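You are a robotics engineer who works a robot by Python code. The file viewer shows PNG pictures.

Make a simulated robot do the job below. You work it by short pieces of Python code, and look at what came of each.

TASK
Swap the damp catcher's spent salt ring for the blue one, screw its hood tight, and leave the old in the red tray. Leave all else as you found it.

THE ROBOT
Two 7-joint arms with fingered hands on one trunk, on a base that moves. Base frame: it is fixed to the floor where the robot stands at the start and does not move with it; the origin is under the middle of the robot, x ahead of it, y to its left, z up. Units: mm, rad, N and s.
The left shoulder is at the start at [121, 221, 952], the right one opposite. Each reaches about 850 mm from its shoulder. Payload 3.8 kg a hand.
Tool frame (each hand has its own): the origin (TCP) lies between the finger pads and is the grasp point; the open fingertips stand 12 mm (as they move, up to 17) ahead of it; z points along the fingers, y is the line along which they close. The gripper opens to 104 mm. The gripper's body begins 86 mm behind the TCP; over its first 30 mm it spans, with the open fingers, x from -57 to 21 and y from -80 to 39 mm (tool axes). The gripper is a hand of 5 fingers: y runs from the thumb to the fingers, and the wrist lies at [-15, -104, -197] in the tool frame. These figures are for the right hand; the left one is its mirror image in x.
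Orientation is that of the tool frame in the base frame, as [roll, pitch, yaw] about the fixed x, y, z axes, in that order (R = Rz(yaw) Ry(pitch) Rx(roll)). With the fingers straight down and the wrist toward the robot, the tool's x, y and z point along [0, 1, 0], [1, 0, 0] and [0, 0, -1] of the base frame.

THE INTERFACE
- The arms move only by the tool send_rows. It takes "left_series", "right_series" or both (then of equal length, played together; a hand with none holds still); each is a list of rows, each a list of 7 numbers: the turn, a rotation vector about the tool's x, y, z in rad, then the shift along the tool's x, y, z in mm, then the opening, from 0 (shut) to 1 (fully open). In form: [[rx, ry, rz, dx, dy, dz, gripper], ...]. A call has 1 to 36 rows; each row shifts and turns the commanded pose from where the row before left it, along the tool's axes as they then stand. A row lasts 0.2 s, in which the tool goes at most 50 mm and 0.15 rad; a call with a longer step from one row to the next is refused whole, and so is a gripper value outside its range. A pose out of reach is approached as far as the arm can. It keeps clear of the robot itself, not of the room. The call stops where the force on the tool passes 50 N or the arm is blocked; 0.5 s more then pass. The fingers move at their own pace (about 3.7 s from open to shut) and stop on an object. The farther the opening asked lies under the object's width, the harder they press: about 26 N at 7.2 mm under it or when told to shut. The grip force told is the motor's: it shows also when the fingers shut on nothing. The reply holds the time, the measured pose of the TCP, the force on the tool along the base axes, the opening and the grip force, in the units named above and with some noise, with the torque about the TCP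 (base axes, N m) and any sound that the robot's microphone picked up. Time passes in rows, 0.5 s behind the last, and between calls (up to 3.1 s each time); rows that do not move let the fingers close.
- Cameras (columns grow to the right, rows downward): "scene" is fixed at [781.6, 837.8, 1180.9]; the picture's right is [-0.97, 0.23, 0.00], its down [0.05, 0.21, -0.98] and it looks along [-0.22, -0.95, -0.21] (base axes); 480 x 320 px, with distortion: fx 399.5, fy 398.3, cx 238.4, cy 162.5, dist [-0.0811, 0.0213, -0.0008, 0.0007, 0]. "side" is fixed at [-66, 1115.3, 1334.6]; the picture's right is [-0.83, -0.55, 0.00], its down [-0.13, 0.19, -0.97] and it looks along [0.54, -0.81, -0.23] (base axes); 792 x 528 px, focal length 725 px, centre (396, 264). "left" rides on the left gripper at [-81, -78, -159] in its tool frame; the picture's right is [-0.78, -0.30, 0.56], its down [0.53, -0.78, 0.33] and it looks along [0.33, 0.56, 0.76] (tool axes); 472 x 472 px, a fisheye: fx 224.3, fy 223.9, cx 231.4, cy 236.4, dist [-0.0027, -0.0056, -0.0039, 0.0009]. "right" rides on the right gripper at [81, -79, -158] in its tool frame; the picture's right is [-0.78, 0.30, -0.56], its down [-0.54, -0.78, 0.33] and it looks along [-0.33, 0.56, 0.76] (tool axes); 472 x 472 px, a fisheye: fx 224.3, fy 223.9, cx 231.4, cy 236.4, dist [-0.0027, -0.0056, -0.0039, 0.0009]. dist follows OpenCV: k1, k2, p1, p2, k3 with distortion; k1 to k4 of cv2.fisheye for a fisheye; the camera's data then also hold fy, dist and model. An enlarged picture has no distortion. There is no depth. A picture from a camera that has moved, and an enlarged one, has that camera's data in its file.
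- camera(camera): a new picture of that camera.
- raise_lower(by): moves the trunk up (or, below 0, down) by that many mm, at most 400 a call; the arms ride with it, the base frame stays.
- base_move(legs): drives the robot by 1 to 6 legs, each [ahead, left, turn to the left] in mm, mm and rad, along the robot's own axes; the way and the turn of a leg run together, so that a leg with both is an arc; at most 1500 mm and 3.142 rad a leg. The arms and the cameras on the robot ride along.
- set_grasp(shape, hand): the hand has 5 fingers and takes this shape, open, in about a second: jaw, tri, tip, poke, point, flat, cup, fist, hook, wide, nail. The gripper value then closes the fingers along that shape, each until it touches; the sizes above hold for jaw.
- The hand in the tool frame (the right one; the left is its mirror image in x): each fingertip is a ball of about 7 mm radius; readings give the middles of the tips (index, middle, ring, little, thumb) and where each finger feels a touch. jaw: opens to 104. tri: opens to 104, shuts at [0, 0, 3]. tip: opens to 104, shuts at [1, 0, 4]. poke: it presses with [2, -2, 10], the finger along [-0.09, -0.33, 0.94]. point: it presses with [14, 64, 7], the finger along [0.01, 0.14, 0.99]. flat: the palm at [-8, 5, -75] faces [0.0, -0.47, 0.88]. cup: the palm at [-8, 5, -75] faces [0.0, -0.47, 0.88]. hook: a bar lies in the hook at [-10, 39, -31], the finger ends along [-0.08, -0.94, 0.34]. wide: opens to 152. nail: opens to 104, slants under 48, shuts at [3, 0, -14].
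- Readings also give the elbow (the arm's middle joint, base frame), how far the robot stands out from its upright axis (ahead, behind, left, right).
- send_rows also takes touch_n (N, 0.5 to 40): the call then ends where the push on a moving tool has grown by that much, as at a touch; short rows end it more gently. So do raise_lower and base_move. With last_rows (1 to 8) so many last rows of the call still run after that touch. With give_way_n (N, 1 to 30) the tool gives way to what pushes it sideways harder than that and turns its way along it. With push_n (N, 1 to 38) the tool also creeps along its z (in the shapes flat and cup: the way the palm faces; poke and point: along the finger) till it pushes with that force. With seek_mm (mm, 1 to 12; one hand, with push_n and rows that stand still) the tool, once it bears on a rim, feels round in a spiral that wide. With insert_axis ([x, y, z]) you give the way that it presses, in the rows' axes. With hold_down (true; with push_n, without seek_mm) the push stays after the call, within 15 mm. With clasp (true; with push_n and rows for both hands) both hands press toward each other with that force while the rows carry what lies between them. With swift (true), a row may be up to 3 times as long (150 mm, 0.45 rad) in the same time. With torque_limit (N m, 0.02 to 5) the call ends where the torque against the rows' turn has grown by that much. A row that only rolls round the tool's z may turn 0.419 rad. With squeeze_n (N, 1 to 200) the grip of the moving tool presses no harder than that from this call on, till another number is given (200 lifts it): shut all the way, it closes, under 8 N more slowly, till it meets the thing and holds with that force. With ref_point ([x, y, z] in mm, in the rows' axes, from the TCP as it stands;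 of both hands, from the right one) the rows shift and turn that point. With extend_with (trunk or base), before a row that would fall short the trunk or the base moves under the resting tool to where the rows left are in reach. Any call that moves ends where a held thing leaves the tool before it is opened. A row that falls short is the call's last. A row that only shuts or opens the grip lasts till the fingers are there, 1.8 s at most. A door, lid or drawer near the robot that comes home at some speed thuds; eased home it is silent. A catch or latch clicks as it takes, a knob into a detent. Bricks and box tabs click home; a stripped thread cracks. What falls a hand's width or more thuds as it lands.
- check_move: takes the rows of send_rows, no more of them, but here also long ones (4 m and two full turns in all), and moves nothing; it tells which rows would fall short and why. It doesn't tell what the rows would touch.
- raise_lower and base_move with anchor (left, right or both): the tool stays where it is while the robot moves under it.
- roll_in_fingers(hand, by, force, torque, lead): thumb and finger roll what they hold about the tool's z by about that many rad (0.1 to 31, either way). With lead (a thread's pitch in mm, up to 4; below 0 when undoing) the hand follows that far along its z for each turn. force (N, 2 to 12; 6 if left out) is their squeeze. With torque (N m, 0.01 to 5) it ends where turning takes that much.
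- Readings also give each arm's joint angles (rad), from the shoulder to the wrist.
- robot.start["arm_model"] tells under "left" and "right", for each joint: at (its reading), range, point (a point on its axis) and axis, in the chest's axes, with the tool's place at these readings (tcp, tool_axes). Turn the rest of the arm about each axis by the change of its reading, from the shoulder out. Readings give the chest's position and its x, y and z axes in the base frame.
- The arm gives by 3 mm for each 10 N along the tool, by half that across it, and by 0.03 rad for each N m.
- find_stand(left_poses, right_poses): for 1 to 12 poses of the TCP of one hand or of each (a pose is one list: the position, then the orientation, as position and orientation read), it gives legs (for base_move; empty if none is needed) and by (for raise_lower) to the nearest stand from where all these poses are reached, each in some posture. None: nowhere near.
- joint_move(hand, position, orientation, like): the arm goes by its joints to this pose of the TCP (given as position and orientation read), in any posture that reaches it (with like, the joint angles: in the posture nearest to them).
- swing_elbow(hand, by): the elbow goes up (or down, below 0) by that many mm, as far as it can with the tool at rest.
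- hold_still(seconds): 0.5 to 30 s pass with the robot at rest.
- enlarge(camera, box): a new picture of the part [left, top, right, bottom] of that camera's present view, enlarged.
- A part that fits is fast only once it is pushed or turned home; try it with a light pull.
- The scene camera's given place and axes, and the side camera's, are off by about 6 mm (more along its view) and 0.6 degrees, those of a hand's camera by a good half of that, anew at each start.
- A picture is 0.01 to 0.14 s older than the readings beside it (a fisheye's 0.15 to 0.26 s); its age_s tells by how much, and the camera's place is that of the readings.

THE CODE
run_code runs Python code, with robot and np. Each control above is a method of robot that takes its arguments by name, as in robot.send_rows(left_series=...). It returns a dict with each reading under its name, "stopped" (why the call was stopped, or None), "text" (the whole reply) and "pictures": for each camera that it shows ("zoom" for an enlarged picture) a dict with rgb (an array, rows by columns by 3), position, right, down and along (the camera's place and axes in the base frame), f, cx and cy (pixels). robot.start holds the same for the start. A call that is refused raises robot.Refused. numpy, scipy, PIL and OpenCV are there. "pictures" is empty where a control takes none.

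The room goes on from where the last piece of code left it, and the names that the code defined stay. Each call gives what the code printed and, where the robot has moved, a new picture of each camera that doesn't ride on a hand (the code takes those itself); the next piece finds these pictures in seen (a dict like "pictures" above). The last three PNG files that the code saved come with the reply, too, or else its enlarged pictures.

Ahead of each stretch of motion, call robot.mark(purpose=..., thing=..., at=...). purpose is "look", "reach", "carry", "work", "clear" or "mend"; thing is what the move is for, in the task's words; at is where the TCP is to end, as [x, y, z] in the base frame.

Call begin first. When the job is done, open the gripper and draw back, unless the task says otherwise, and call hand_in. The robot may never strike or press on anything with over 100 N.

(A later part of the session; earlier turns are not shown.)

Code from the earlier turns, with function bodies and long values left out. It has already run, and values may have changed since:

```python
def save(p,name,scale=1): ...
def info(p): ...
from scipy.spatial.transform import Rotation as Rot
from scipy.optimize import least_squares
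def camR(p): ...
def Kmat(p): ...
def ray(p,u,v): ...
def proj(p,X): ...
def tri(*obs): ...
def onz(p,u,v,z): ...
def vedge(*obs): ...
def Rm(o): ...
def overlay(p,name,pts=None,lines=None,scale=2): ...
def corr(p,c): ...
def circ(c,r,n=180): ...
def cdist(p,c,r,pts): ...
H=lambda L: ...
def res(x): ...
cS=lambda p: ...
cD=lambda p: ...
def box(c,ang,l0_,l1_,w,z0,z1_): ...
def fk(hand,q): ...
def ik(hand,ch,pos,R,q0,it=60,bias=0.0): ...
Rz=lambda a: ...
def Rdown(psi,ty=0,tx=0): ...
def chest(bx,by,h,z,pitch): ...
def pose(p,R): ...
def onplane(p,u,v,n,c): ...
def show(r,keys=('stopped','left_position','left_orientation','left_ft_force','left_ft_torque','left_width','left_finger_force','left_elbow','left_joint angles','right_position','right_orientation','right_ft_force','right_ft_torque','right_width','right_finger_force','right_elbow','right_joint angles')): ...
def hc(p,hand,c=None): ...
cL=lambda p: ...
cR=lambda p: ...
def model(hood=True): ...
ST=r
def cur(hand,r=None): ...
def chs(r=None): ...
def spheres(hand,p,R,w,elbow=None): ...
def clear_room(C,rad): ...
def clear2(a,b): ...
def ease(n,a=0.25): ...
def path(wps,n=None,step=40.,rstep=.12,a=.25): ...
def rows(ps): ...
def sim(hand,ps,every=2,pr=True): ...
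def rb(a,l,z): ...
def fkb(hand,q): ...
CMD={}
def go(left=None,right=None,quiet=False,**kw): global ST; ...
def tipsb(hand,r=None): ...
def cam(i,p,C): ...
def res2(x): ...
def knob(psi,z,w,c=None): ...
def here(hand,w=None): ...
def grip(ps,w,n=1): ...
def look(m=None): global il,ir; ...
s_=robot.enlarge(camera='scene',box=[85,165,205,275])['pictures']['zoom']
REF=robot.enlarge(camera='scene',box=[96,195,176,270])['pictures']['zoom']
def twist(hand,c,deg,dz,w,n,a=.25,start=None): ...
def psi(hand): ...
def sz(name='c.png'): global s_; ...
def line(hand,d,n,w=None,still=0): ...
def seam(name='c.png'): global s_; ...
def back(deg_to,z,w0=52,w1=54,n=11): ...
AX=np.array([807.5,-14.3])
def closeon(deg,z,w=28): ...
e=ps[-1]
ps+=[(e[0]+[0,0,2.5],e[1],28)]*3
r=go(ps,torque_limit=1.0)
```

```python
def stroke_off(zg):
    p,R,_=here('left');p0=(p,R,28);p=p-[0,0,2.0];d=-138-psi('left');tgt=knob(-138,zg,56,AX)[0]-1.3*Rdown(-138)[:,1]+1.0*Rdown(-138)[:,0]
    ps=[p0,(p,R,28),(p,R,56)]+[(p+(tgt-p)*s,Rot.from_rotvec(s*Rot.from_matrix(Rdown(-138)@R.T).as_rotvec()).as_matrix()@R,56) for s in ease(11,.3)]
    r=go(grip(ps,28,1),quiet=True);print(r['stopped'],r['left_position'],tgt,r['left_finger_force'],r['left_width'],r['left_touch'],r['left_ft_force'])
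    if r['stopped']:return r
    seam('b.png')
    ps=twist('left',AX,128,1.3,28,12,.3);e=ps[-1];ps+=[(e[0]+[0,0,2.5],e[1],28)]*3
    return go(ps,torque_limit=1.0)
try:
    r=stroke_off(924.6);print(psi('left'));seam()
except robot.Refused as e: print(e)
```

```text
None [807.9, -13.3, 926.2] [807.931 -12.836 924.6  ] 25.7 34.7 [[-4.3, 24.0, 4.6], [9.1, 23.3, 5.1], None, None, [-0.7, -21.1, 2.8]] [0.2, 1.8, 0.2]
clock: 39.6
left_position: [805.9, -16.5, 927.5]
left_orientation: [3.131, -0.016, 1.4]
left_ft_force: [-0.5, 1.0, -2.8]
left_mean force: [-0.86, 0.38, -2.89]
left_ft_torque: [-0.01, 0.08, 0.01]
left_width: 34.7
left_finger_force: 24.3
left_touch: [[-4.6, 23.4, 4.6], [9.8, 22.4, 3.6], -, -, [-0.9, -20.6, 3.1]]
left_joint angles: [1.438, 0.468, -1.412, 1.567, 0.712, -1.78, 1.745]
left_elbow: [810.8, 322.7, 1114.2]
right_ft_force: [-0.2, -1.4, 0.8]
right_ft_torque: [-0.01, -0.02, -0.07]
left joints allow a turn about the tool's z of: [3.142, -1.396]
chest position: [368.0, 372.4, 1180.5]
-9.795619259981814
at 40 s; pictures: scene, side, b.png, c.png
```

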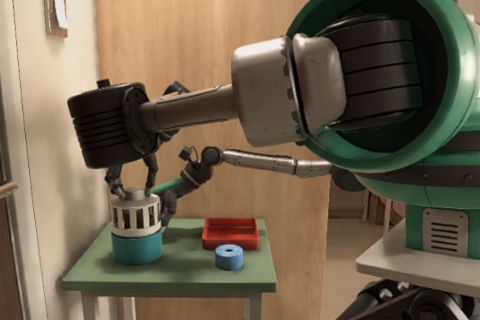

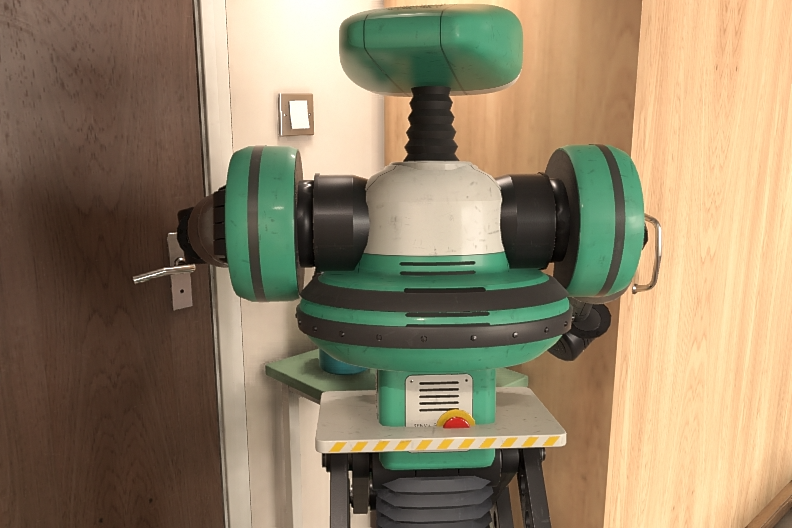

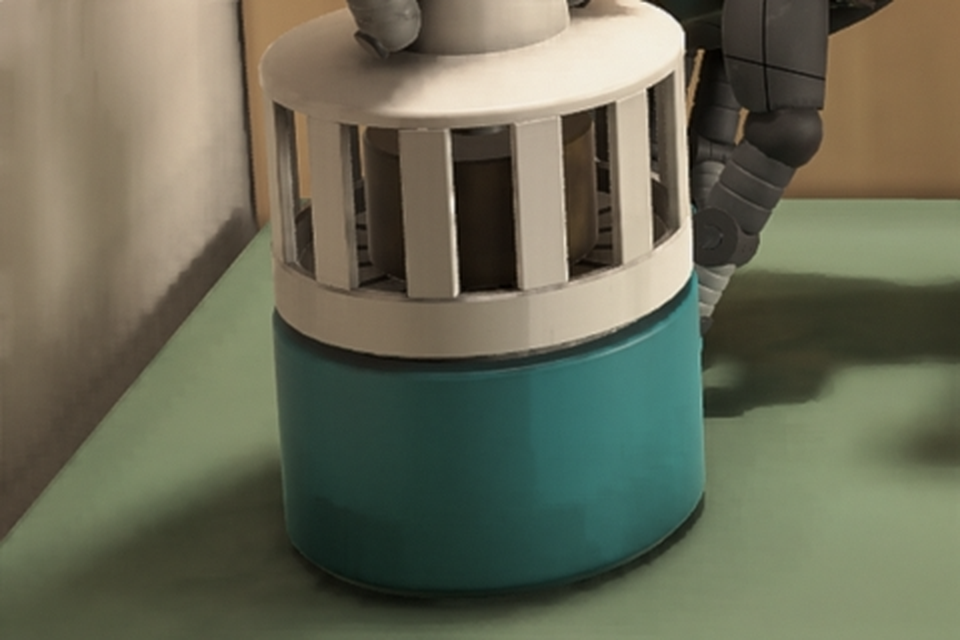

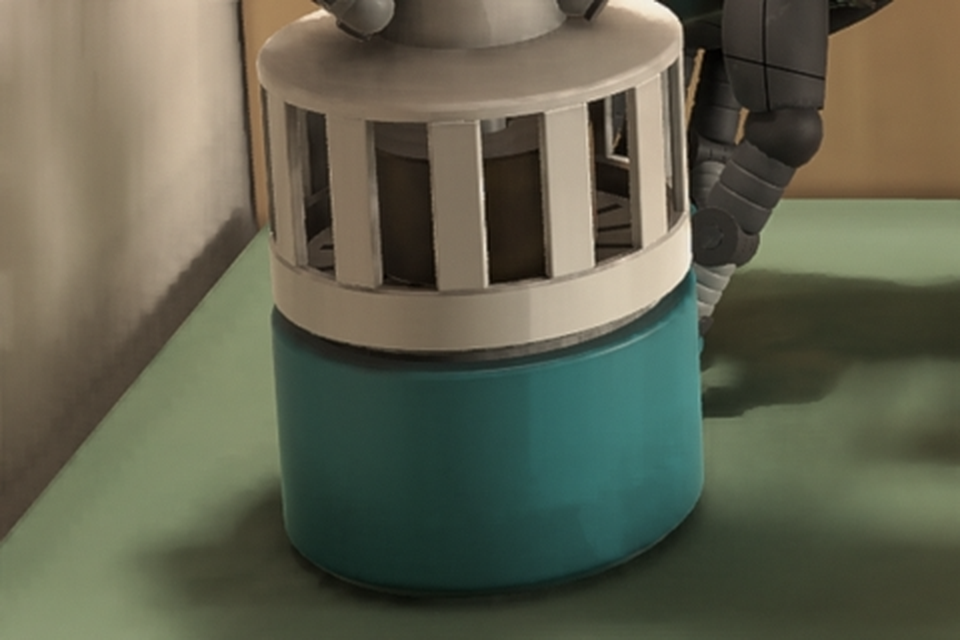

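```python
r=stroke_off(925.8);print(psi('left'));seam()
```

```text
None [807.6, -10.3, 927.3] [807.931 -12.836 925.8  ] 26.5 36.2 [[-4.6, 24.2, 5.4], [10.3, 24.3, 5.1], None, None, [-0.5, -19.7, 3.0]] [-0.9, 0.1, 1.2]
clock: 48.0
left_position: [804.8, -17.5, 928.7]
left_orientation: [3.127, -0.005, 1.395]
left_ft_force: [0.0, 1.2, -4.0]
left_mean force: [-0.13, 0.73, -2.63]
left_ft_torque: [0.04, 0.08, -0.02]
left_width: 34.5
left_finger_force: 25.2
left_touch: [[-4.7, 24.1, 4.3], [10.4, 24.1, 5.2], -, -, [1.0, -19.2, 2.9]]
left_joint angles: [1.449, 0.469, -1.421, 1.573, 0.717, -1.768, 1.751]
left_elbow: [816.8, 326.7, 1119.5]
right_ft_force: [0.5, -0.3, -0.2]
right_ft_torque: [-0.02, -0.05, -0.03]
left joints allow a turn about the tool's z of: [3.142, -1.396]
chest position: [368.0, 372.4, 1180.5]
-10.076568345899766
at 48 s; pictures: scene, side, b.png, c.png
```

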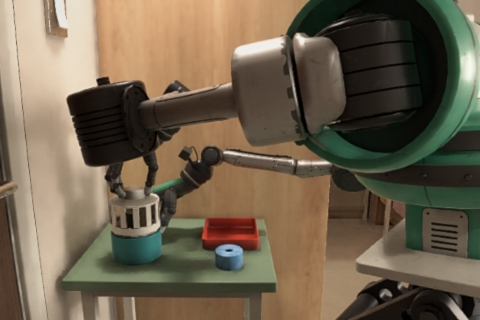

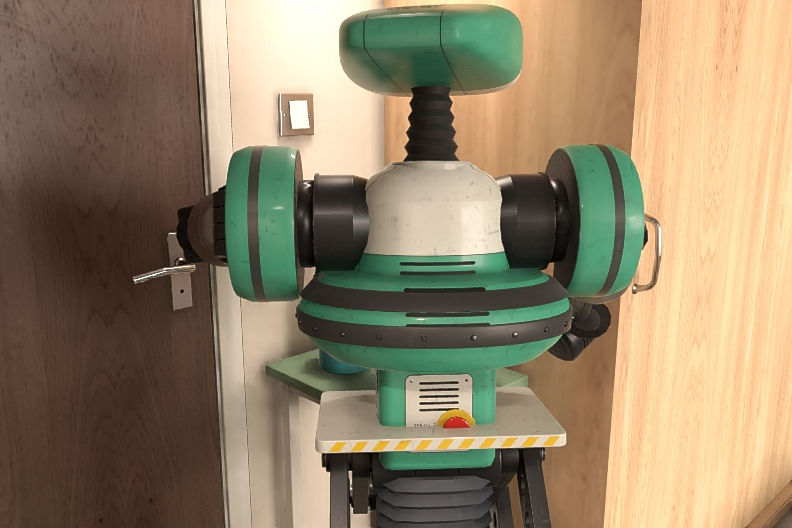

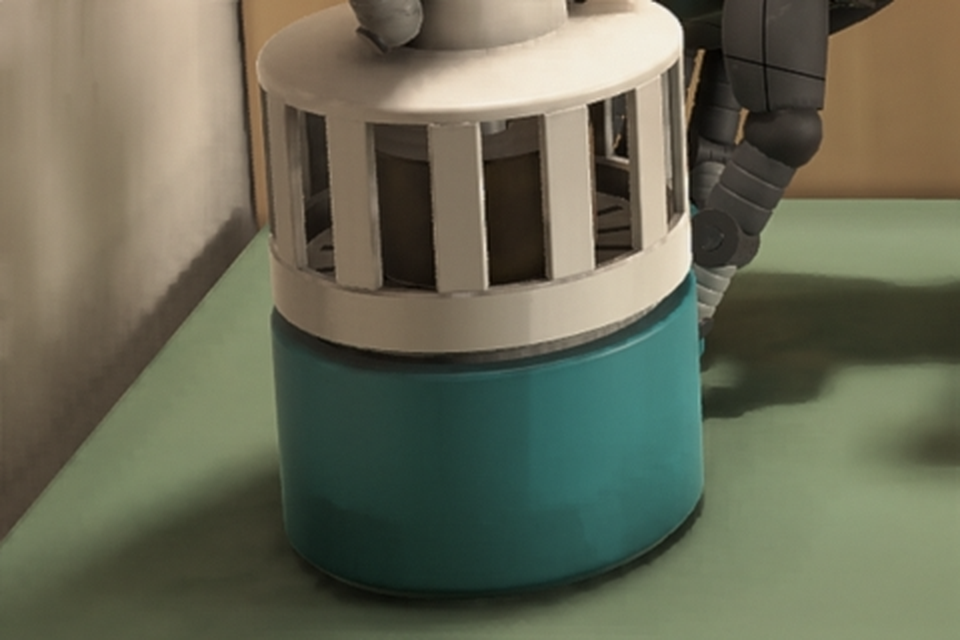

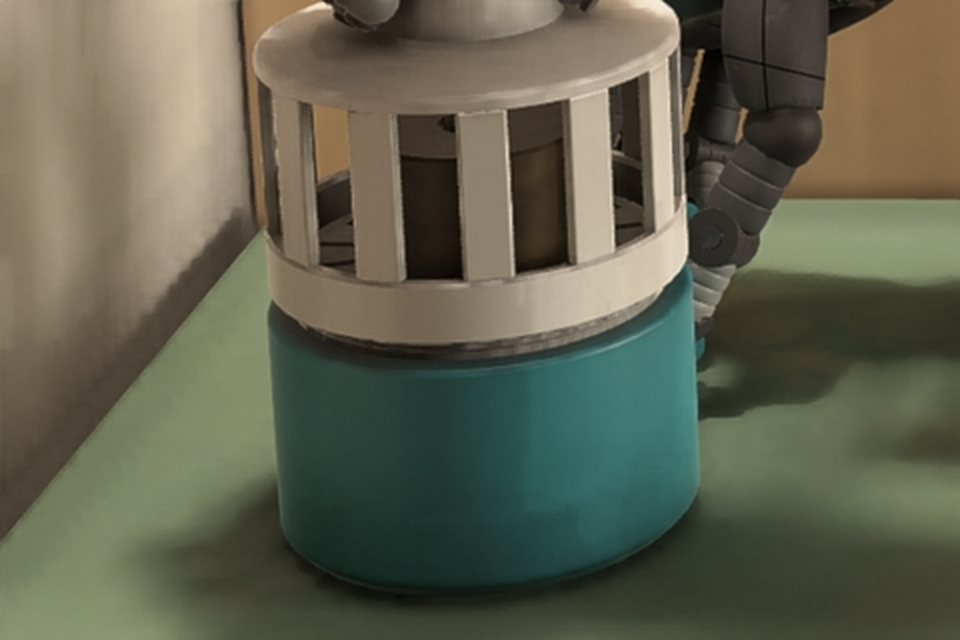

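```python
ps=twist('left',AX,48,1.0,28,6,.3);ps+=[ps[-1]]*2
sl=sim('left',ps,3);sr=spheres('right',*cur('right'),13,np.array(ST['right_elbow']));cl=[clear2(s,sr) for s in sl];print(cl)
c=robot.check_move(left_series=rows(ps));print(c['text'][:160])
if 'fall short' not in c['text'] and min(cl)>10:
    r=go(ps,torque_limit=.8);print(psi('left'));look();seam()
```

```text
l 0 [805. -18. 929.] [ 1.43  0.47 -1.39  1.57  0.69 -1.78  1.74] 0.0 [ 813.  325. 1112.] {'wall': 99, 'ward': 131, 'table': 103}
l 3 [806. -18. 929.] [ 1.38  0.3  -1.3   1.34  0.65 -2.01  1.99] 0.0 [ 782.  287. 1100.] {'wall': 105, 'ward': 104, 'table': 103}
l 6 [808. -18. 930.] [ 1.59  0.17 -1.59  1.03  1.07 -2.01  2.37] 0.0 [ 759.  252. 1150.] {'wall': 108, 'ward': 98, 'table': 104}
l 8 [808. -18. 930.] [ 1.59  0.17 -1.59  1.03  1.07 -2.01  2.37] 0.0 [ 759.  252. 1150.] {'wall': 108, 'ward': 98, 'table': 104}
[26, 24, 20, 17, 17, 20, 22, 22, 22]
every row is in reach
left fingertips at the last pose, as now bent (base frame): [[834.0, -6.0, 929.0], [822.0, 8.0, 929.0], [808.0, 15.0, 933.0], [799.0, 29.0
clock: 49.7
left_position: [807.3, -18.8, 932.2]
left_orientation: [3.131, -0.004, 2.234]
left_ft_force: [-0.6, -1.0, -0.5]
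left_mean force: [-0.42, -0.14, -0.43]
left_ft_torque: [0.01, 0.04, -0.02]
left_width: 34.5
left_finger_force: 25.0
left_touch: [[-5.1, 23.7, 5.1], [8.5, 24.1, 5.1], -, -, [1.5, -20.0, 2.6]]
left_joint angles: [1.6, 0.171, -1.583, 1.042, 1.079, -2.011, 2.377]
left_elbow: [758.2, 252.8, 1152.8]
right_ft_force: [0.5, 0.0, 2.2]
right_ft_torque: [0.0, -0.02, -0.04]
left joints allow a turn about the tool's z of: [3.84, -0.524]
chest position: [367.9, 373.4, 1180.6]
37.996343690521236
at 50 s; pictures: scene, side, a.png, b.png, c.png
```

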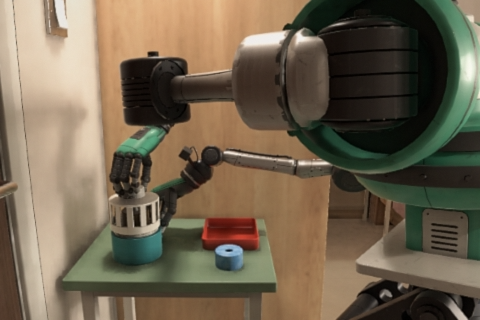

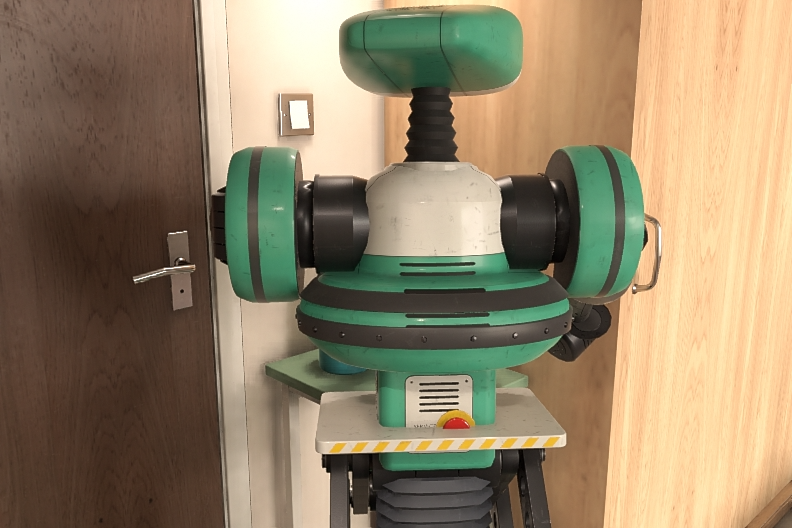

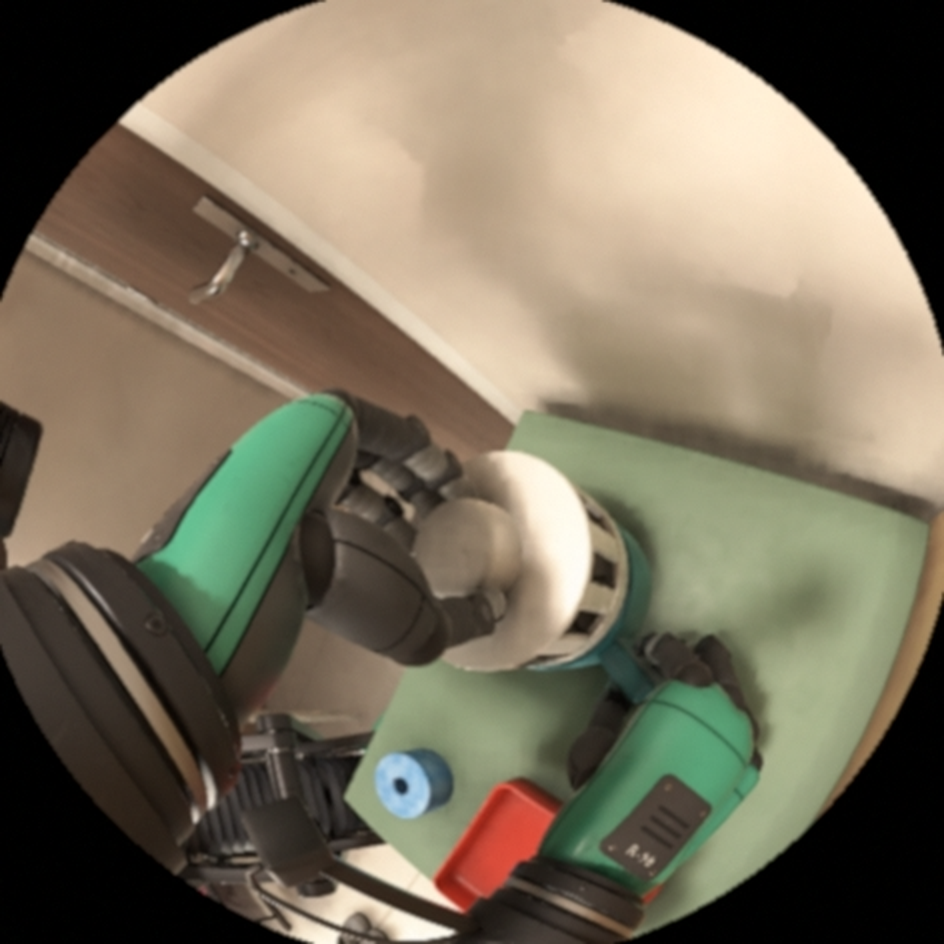

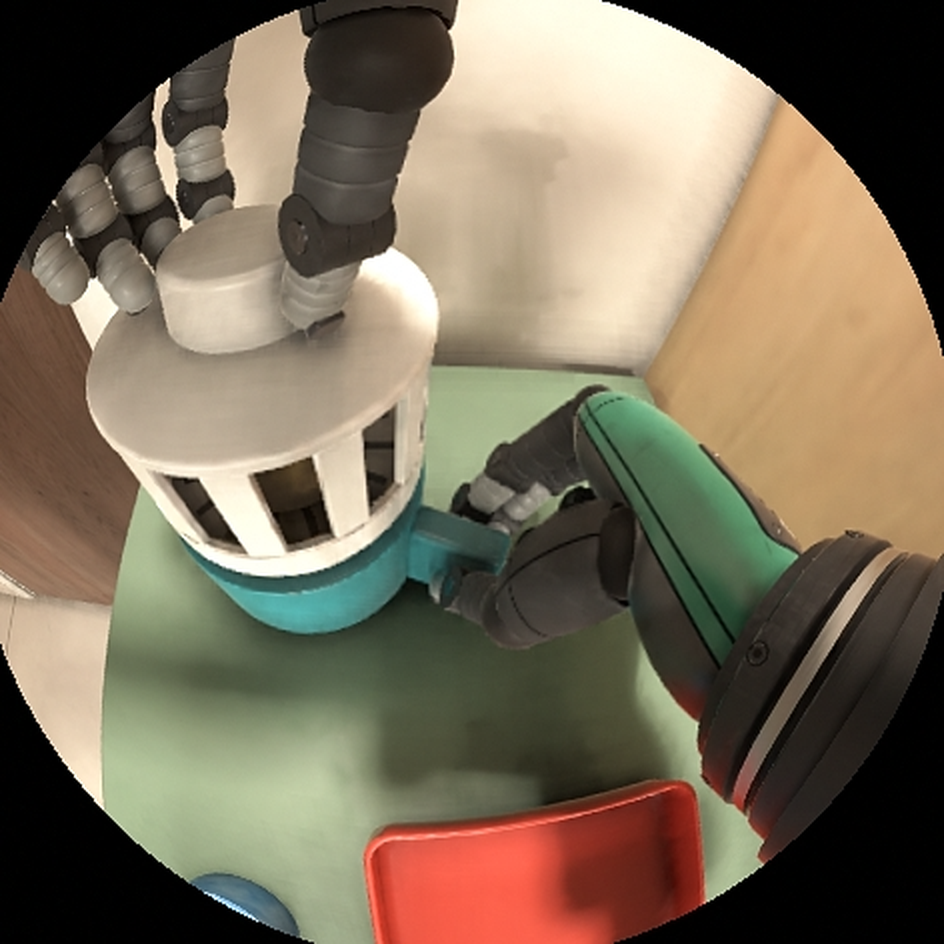

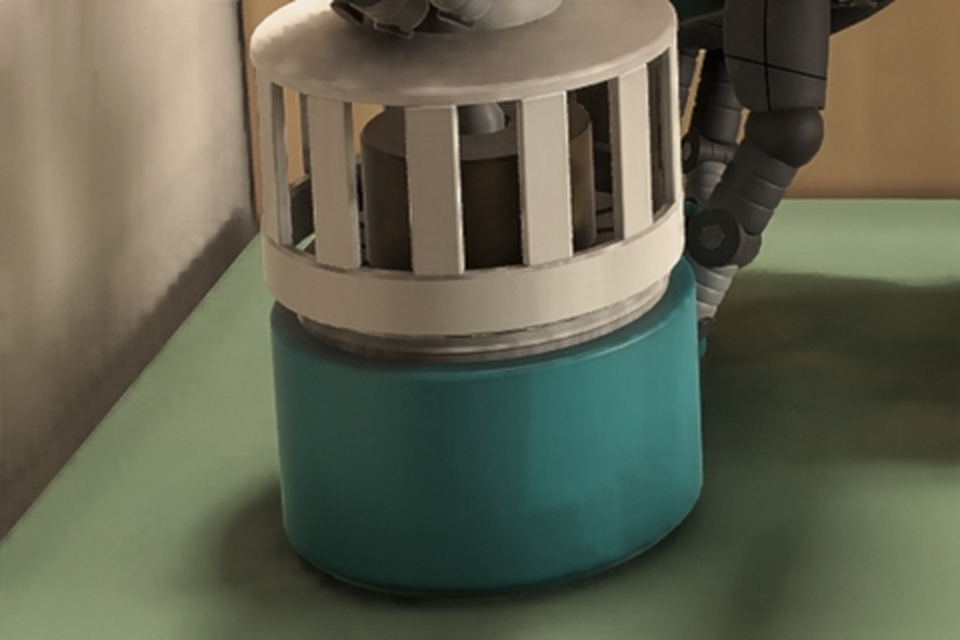

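```python
OFF=cur('left');HOODPIC=robot.enlarge(camera='left',box=[195,215,335,355])['pictures']['zoom']
p,R,_=here('left');HOLD=(np.array([850,175,1050.]),Rdown(-35),28)
ps=path([(p,R,28),(p+[0,0,30],R,28),(p+[0,0,66],R,28),(p+[10,60,105],Rdown(15),28),HOLD],step=24,rstep=.125,a=.3)
n=len(ps)-1;pr_,Rr_,_=here('right');pR=[(pr_,Rr_,0 if i<7 else 42) for i in range(n+1)]
sl=sim('left',ps,3);print(n,[clear2(s,sr) for s in sl])
c=robot.check_move(left_series=rows(ps),right_series=rows(pR));print(c['text'][:200])
if 'fall short' not in c['text']:
    robot.mark(purpose='carry',thing="damp catcher's hood",at=[850,175,1050])
    r=go(ps,pR);look(model(False));sz()
```

```text
l 0 [807. -19. 932.] [ 1.6   0.16 -1.59  1.03  1.08 -2.01  2.37] 0.0 [ 758.  252. 1152.] {'wall': 108, 'ward': 98, 'table': 106}
l 3 [807. -19. 951.] [ 1.66  0.17 -1.63  1.04  1.15 -2.01  2.38] 0.0 [ 760.  252. 1169.] {'wall': 108, 'ward': 98, 'table': 125}
l 6 [ 808.  -16. 1007.] [ 1.84  0.18 -1.75  1.08  1.34 -2.01  2.36] 0.0 [ 761.  257. 1217.] {'wall': 108, 'ward': 101, 'table': 181}
l 9 [ 817.   39. 1037.] [ 1.88  0.52 -1.65  1.59  1.22 -1.98  2.16] 0.0 [ 822.  335. 1226.] {'wall': 93, 'ward': 162, 'table': 211}
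l 12 [ 829.   95. 1045.] [ 1.84  0.84 -1.55  1.97  1.1  -1.87  1.85] 0.0 [ 855.  422. 1211.] {'wall': 81, 'ward': 241, 'table': 219}
l 15 [ 842.  148. 1049.] [ 1.76  1.16 -1.43  2.2   1.08 -1.68  1.46] 0.0 [ 859.  513. 1192.] {'wall': 80, 'ward': 325, 'table': 228}
l 18 [ 849.  173. 1050.] [ 1.66  1.31 -1.31  2.28  1.11 -1.56  1.25] 0.0 [ 850.  558. 1182.] {'wall': 76, 'ward': 369, 'table': 234}
l 19 [ 850.  175. 1050.] [ 1.63  1.32 -1.28  2.28  1.11 -1.56  1.23] 0.0 [ 849.  561. 1180.] {'wall': 75, 'ward': 372, 'table': 234}
19 [23, 25, 29, 38, 50, 60, 64, 70, 80, 93, 109, 126, 145, 164, 184, 201, 214, 221, 225, 226]
every row is in reach
left fingertips at the last pose, as now bent (base frame): [[870.0, 154.0, 1047.0], [879.0, 168.0, 1047.0], [883.0, 185.0, 1051.0], [894.0, 197.0, 1063.0], [831.0, 189.0, 1048.0
clock: 53.8
left_position: [848.1, 174.6, 1051.1]
left_orientation: [3.141, 0.0, 0.961]
left_ft_force: [0.3, -0.3, -0.9]
left_ft_torque: [0.0, -0.01, 0.01]
left_width: 34.5
left_finger_force: 24.9
left_touch: [[-5.5, 24.8, 5.7], [8.7, 23.8, 5.0], -, -, [-0.3, -20.5, 2.3]]
left_joint angles: [2.269, 1.312, -1.944, 2.286, 1.189, -1.438, 1.297]
left_elbow: [843.4, 566.3, 1223.8]
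right_position: [766.9, -77.8, 814.6]
right_orientation: [3.141, -0.49, 0.959]
right_ft_force: [-0.1, -0.7, 0.6]
right_ft_torque: [0.0, 0.0, -0.03]
right_width: 41.9
right_finger_force: 0.0
right_joint angles: [0.826, 0.169, -0.719, 1.189, 0.826, -0.925, 0.349]
right_elbow: [313.8, 22.2, 974.1]
left joints allow a turn about the tool's z of: [3.84, -2.094]
right joints allow a turn about the tool's z of: [1.571, -0.873]
chest position: [367.9, 373.6, 1181.1]
at 54 s; pictures: scene, side, a.png, b.png, c.png
```

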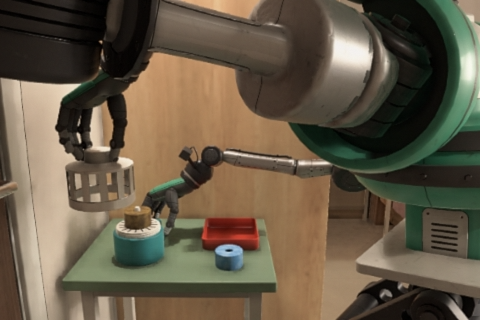

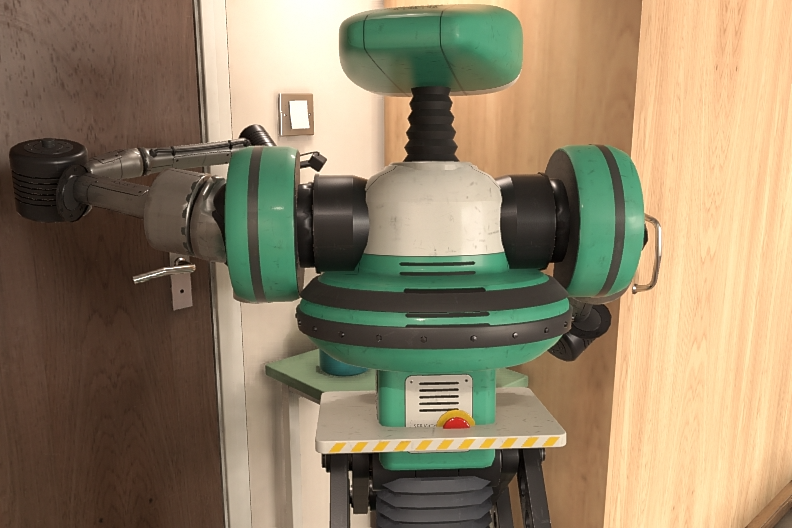

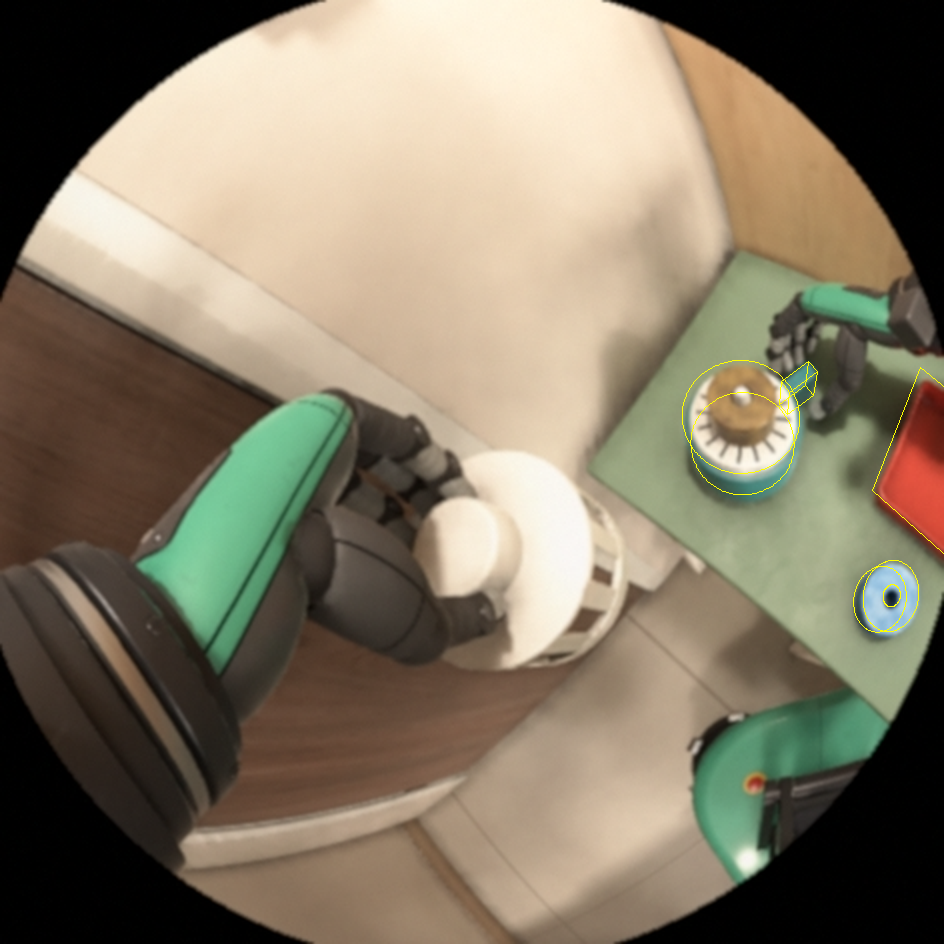

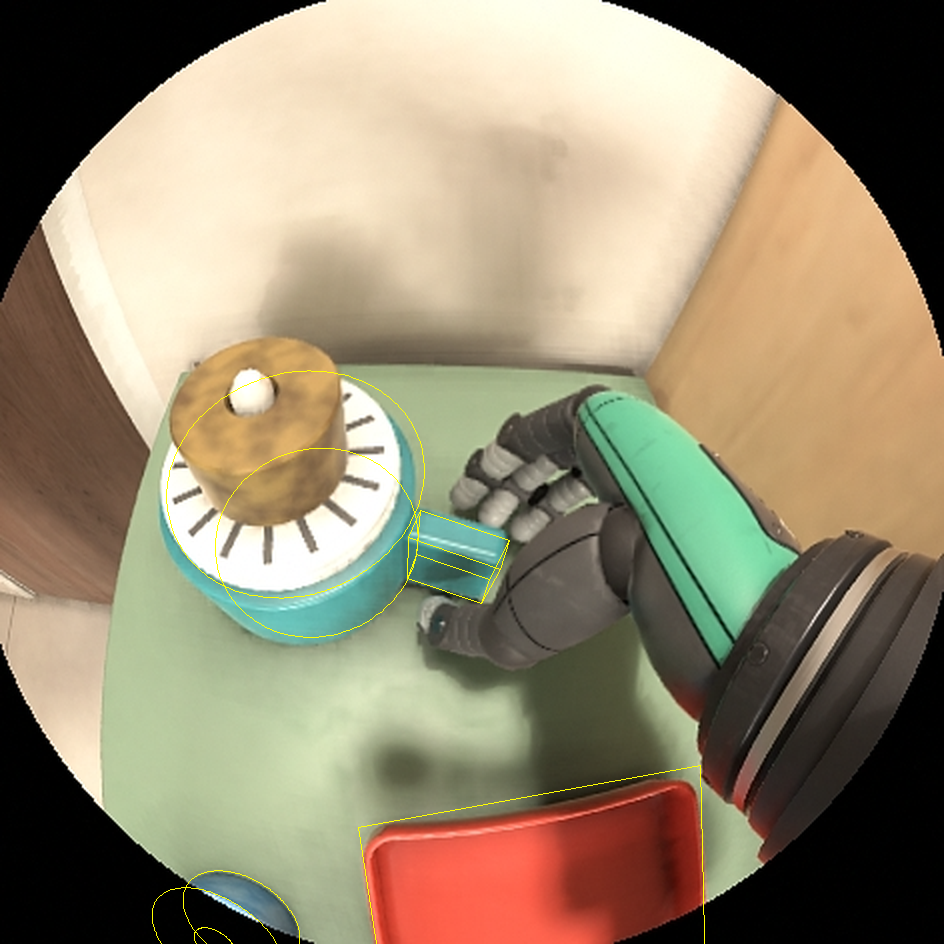

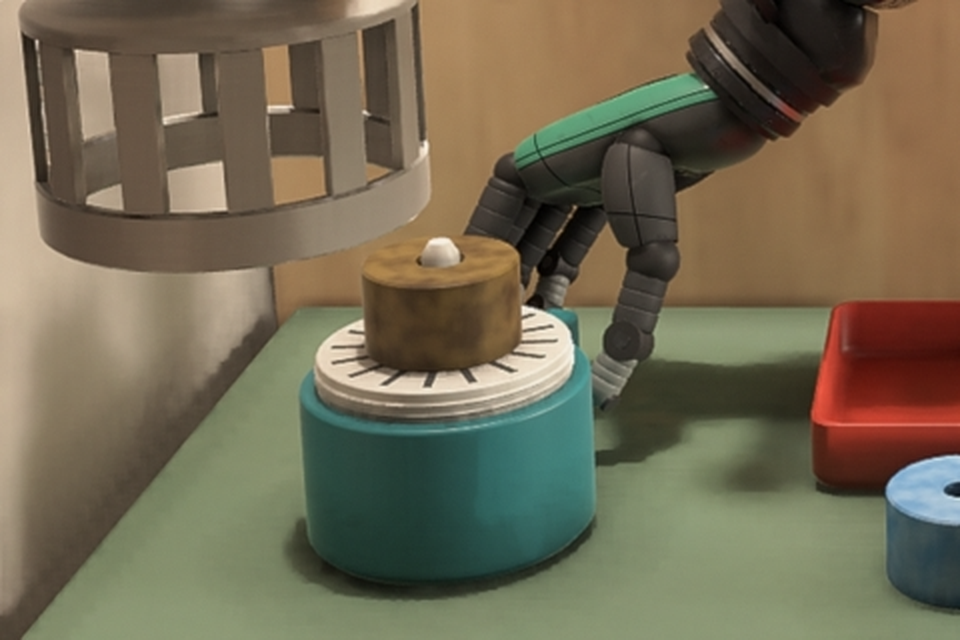

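```python
w1=robot.enlarge(camera='scene',box=[99,196,179,250])['pictures']['zoom'];save(w1,'a.png',2)
w2=robot.enlarge(camera='left',box=[335,170,415,250])['pictures']['zoom'];save(w2,'b.png',2)
w3=robot.enlarge(camera='right',box=[72,160,222,310])['pictures']['zoom'];save(w3,'c.png',2)
```

```text
at 54 s; pictures: a.png, b.png, c.png
```

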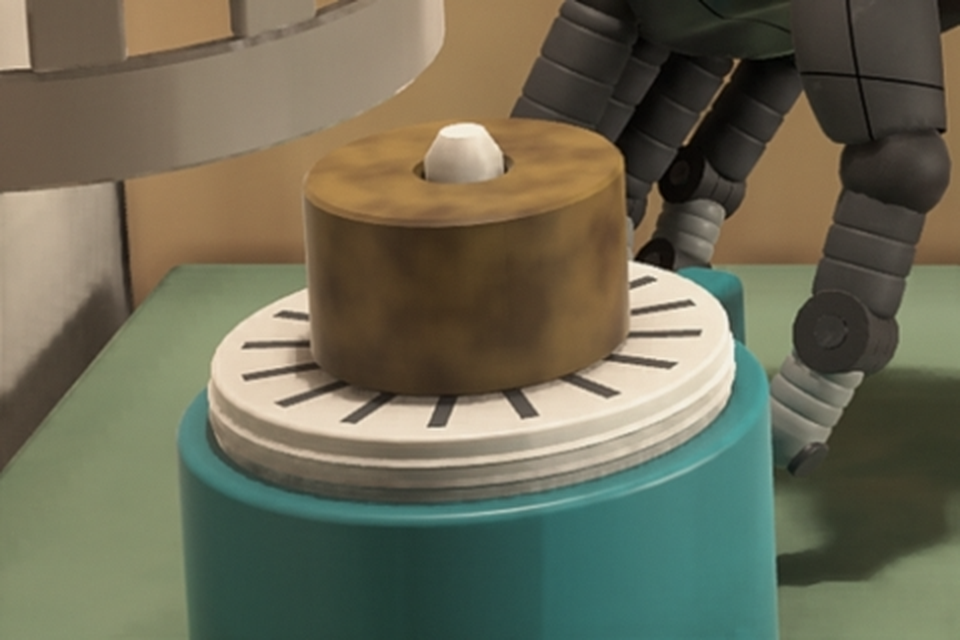

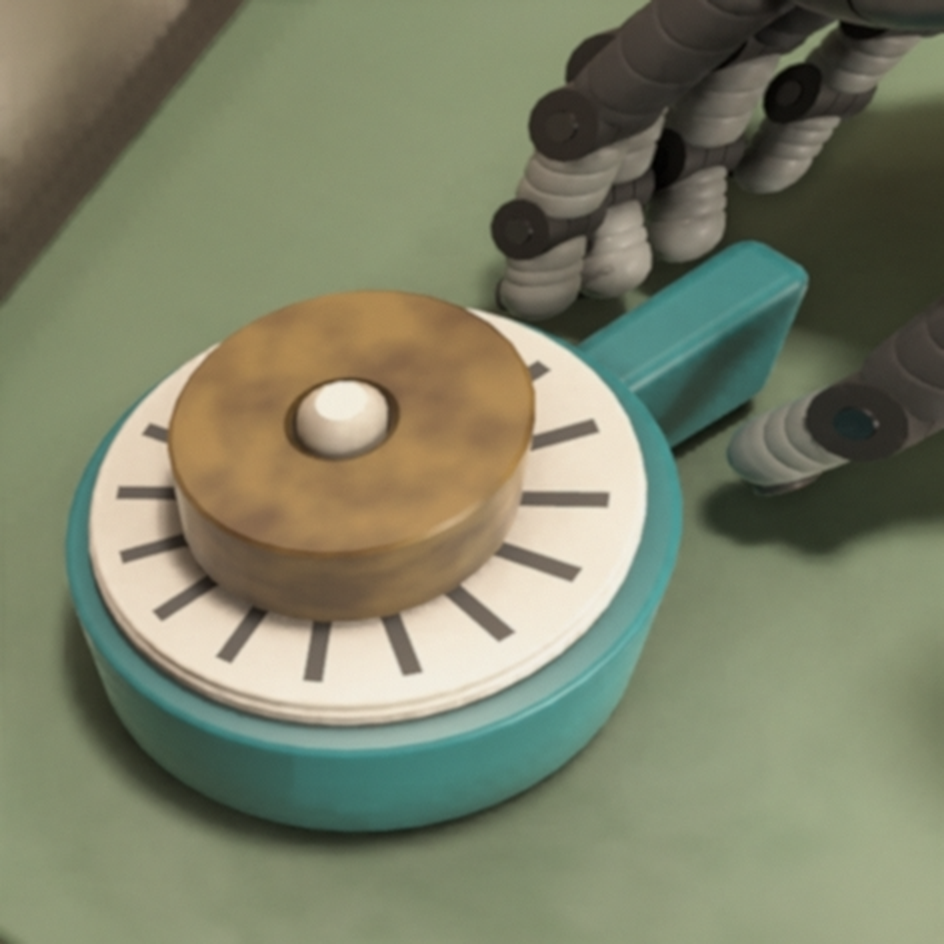

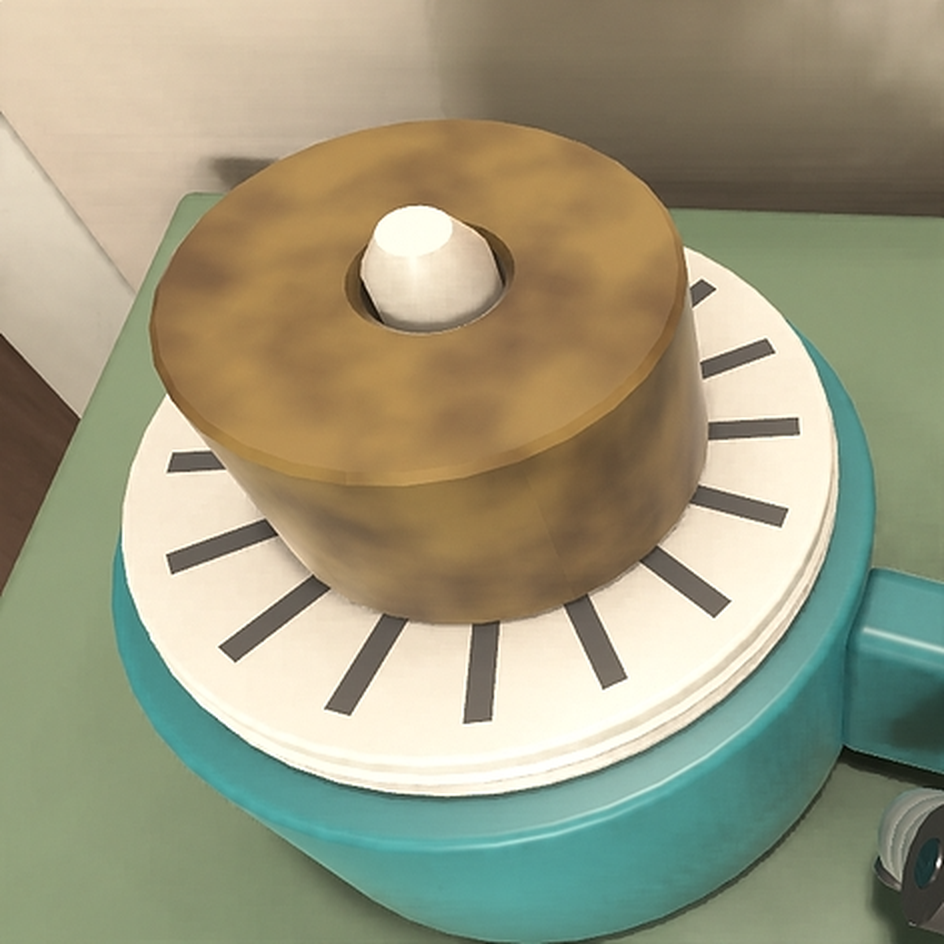

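```python
h=lambda u,v:H([(u,v)])[0]
POST,e=tri((cS(w1),*h(463,131)),(cL(w2),*h(341,400)),(cR(w3),*h(414,231)));print('post',POST,e)
print('pairs',tri((cS(w1),*h(463,131)),(cR(w3),*h(414,231))),tri((cL(w2),*h(341,400)),(cR(w3),*h(414,231))))
print('ring top',tri((cS(w1),*h(464,167)),(cL(w2),*h(343,420)),(cR(w3),*h(431,273))))
def fitc(obs,x0,fix={}):
    def f(x):
        return np.r_[np.concatenate([cdist(p,x[:3],x[3],H(pts))/p['f']*np.linalg.norm(x[:3]-p['position']) for p,pts in obs]),[(x[k]-v)*10 for k,v in fix.items()]]
    s=least_squares(f,x0);return s.x.round(2),np.abs(s.fun).max().round(2)
print('ring top',fitc([(cS(w1),[(304,186),(460,227),(624,160)]),(cL(w2),[(170,440),(350,552),(535,400),(380,290)]),(cR(w3),[(150,330),(380,486),(686,270),(460,119)])],[804,-12,885,29]))
print('ring bot',fitc([(cS(w1),[(312,352),(460,395),(629,325)]),(cL(w2),[(200,570),(340,620),(490,555)]),(cR(w3),[(340,592),(470,623),(640,563),(705,470)])],[804,-12,852,29]))
tr=tipsb('right');print('thumb',tr[4],tri((cL(w2),*h(762,451)),(cR(w3),*h(915,838))),'index',tr[0],onz(cL(w2),*h(538,290),tr[0][2]))
print('tab end',onz(cL(w2),*h(778,257),833),onz(cR(ir),*h(503,553),833))
```

```text
post [803.8  -9.4 894.6] [0.7, 1.9, 1.3]
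pairs (array([804.5, -10.4, 894.8]), [0.1, 0.1]) (array([803.4,  -9.4, 894.4]), [1.6, 1.6])
ring top (array([803.7,  -9.2, 887.7]), [0.9, 2.3, 1.5])
ring top (array([803.54,  -9.39, 886.45,  28.88]), np.float64(1.98))
ring bot (array([804.34,  -9.35, 854.27,  29.7 ]), np.float64(1.93))
thumb [744.421 -60.395 811.668] (array([745.2, -59.1, 805.1]), [0.8, 0.8]) index [794.097 -87.966 814.091] [792.6 -83.8 814.1]
tab end [755.4 -86.2 833. ] [755.9 -88.3 833. ]
at 54 s; pictures: none, as the robot has not moved
```

```python
POST=np.array([804.3,-10.3,894.7]);CAT=POST[:2].copy();TA=np.radians(-122)
def ringp(c,z,ps,w,off=(-2,1)):
    R=Rdown(ps);return (np.array([c[0],c[1],z])-off[0]*R[:,0]-off[1]*R[:,1],R,w)
p,R,_=here('right')
ps=path([(p,R,42),(p+[0,0,62],Rdown(-33,22),80),(np.array([788,-38,910.]),Rdown(-23,6),80),ringp(CAT,897,-18,78),ringp(CAT,875.5,-18,76)],step=20,rstep=.1,a=.25)
sl=spheres('left',*cur('left'),45,np.array(ST['left_elbow']));hp=cur('left')[0];sl=(np.r_[sl[0],[hp-[0,0,30],hp-[0,0,65]]],np.r_[sl[1],57,57])
sr=sim('right',ps,3);print(len(ps),min(clear2(s,sl) for s in sr))
c=robot.check_move(right_series=rows(ps));print(c['text'][:100])
if 'fall short' not in c['text']:
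    robot.mark(purpose='reach',thing='spent salt ring',at=[804,-9,875])
    r=go(right=ps);print(ps[-1][0])
    if not r['stopped'] and np.linalg.norm(cur('right')[0]-ps[-1][0])<3.5:
        r=go(right=[here('right')]+[(ps[-1][0],ps[-1][1],76),(ps[-1][0],ps[-1][1],45)],squeeze_n=12)
    look();sz()
```

```text
r 0 [767. -78. 815.] [ 0.83  0.16 -0.71  1.18  0.82 -0.93  0.34] 0.0 [318.  25. 973.] {'wall': 132, 'ward': 77, 'table': -9}
r 3 [767. -78. 841.] [ 0.85  0.16 -0.7   1.24  0.79 -1.    0.38] 0.0 [320.  21. 977.] {'wall': 124, 'ward': 80, 'table': 3}
r 6 [772. -69. 894.] [ 0.96  0.14 -0.75  1.32  0.7  -1.18  0.4 ] 0.0 [ 338.    9. 1000.] {'wall': 111, 'ward': 105, 'table': 60}
r 9 [794. -26. 908.] [ 1.04  0.04 -0.88  1.32  0.58 -1.27  0.34] 0.0 [ 371.   18. 1018.] {'wall': 96, 'ward': 121, 'table': 80}
r 12 [804.  -8. 878.] [ 1.01 -0.   -0.92  1.27  0.51 -1.23  0.31] 0.0 [ 378.   32. 1009.] {'wall': 91, 'ward': 136, 'table': 52}
r 13 [804.  -8. 876.] [ 1.   -0.01 -0.92  1.27  0.5  -1.22  0.31] 0.0 [ 378.   34. 1007.] {'wall': 92, 'ward': 138, 'table': 50}
14 45
every row is in reach
right fingertips at the last pose, as now bent (base frame): [[831.0, -12.0, 8
clock: 56.8
left_ft_force: [-0.5, 1.0, -0.4]
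left_ft_torque: [-0.01, -0.01, 0.02]
right_position: [801.9, -7.8, 872.3]
right_orientation: [-3.141, 0.002, 1.255]
right_ft_force: [-0.2, 0.4, -0.5]
right_ft_torque: [0.0, 0.02, 0.02]
right_width: 76.3
right_finger_force: 0.0
right_joint angles: [1.035, 0.031, -0.983, 1.285, 0.552, -1.203, 0.353]
right_elbow: [372.0, 22.0, 1015.3]
right joints allow a turn about the tool's z of: [1.396, -1.047]
chest position: [369.2, 373.1, 1179.8]
[803.967  -8.089 875.5  ]
at 57 s; pictures: scene, side, a.png, b.png, c.png
```

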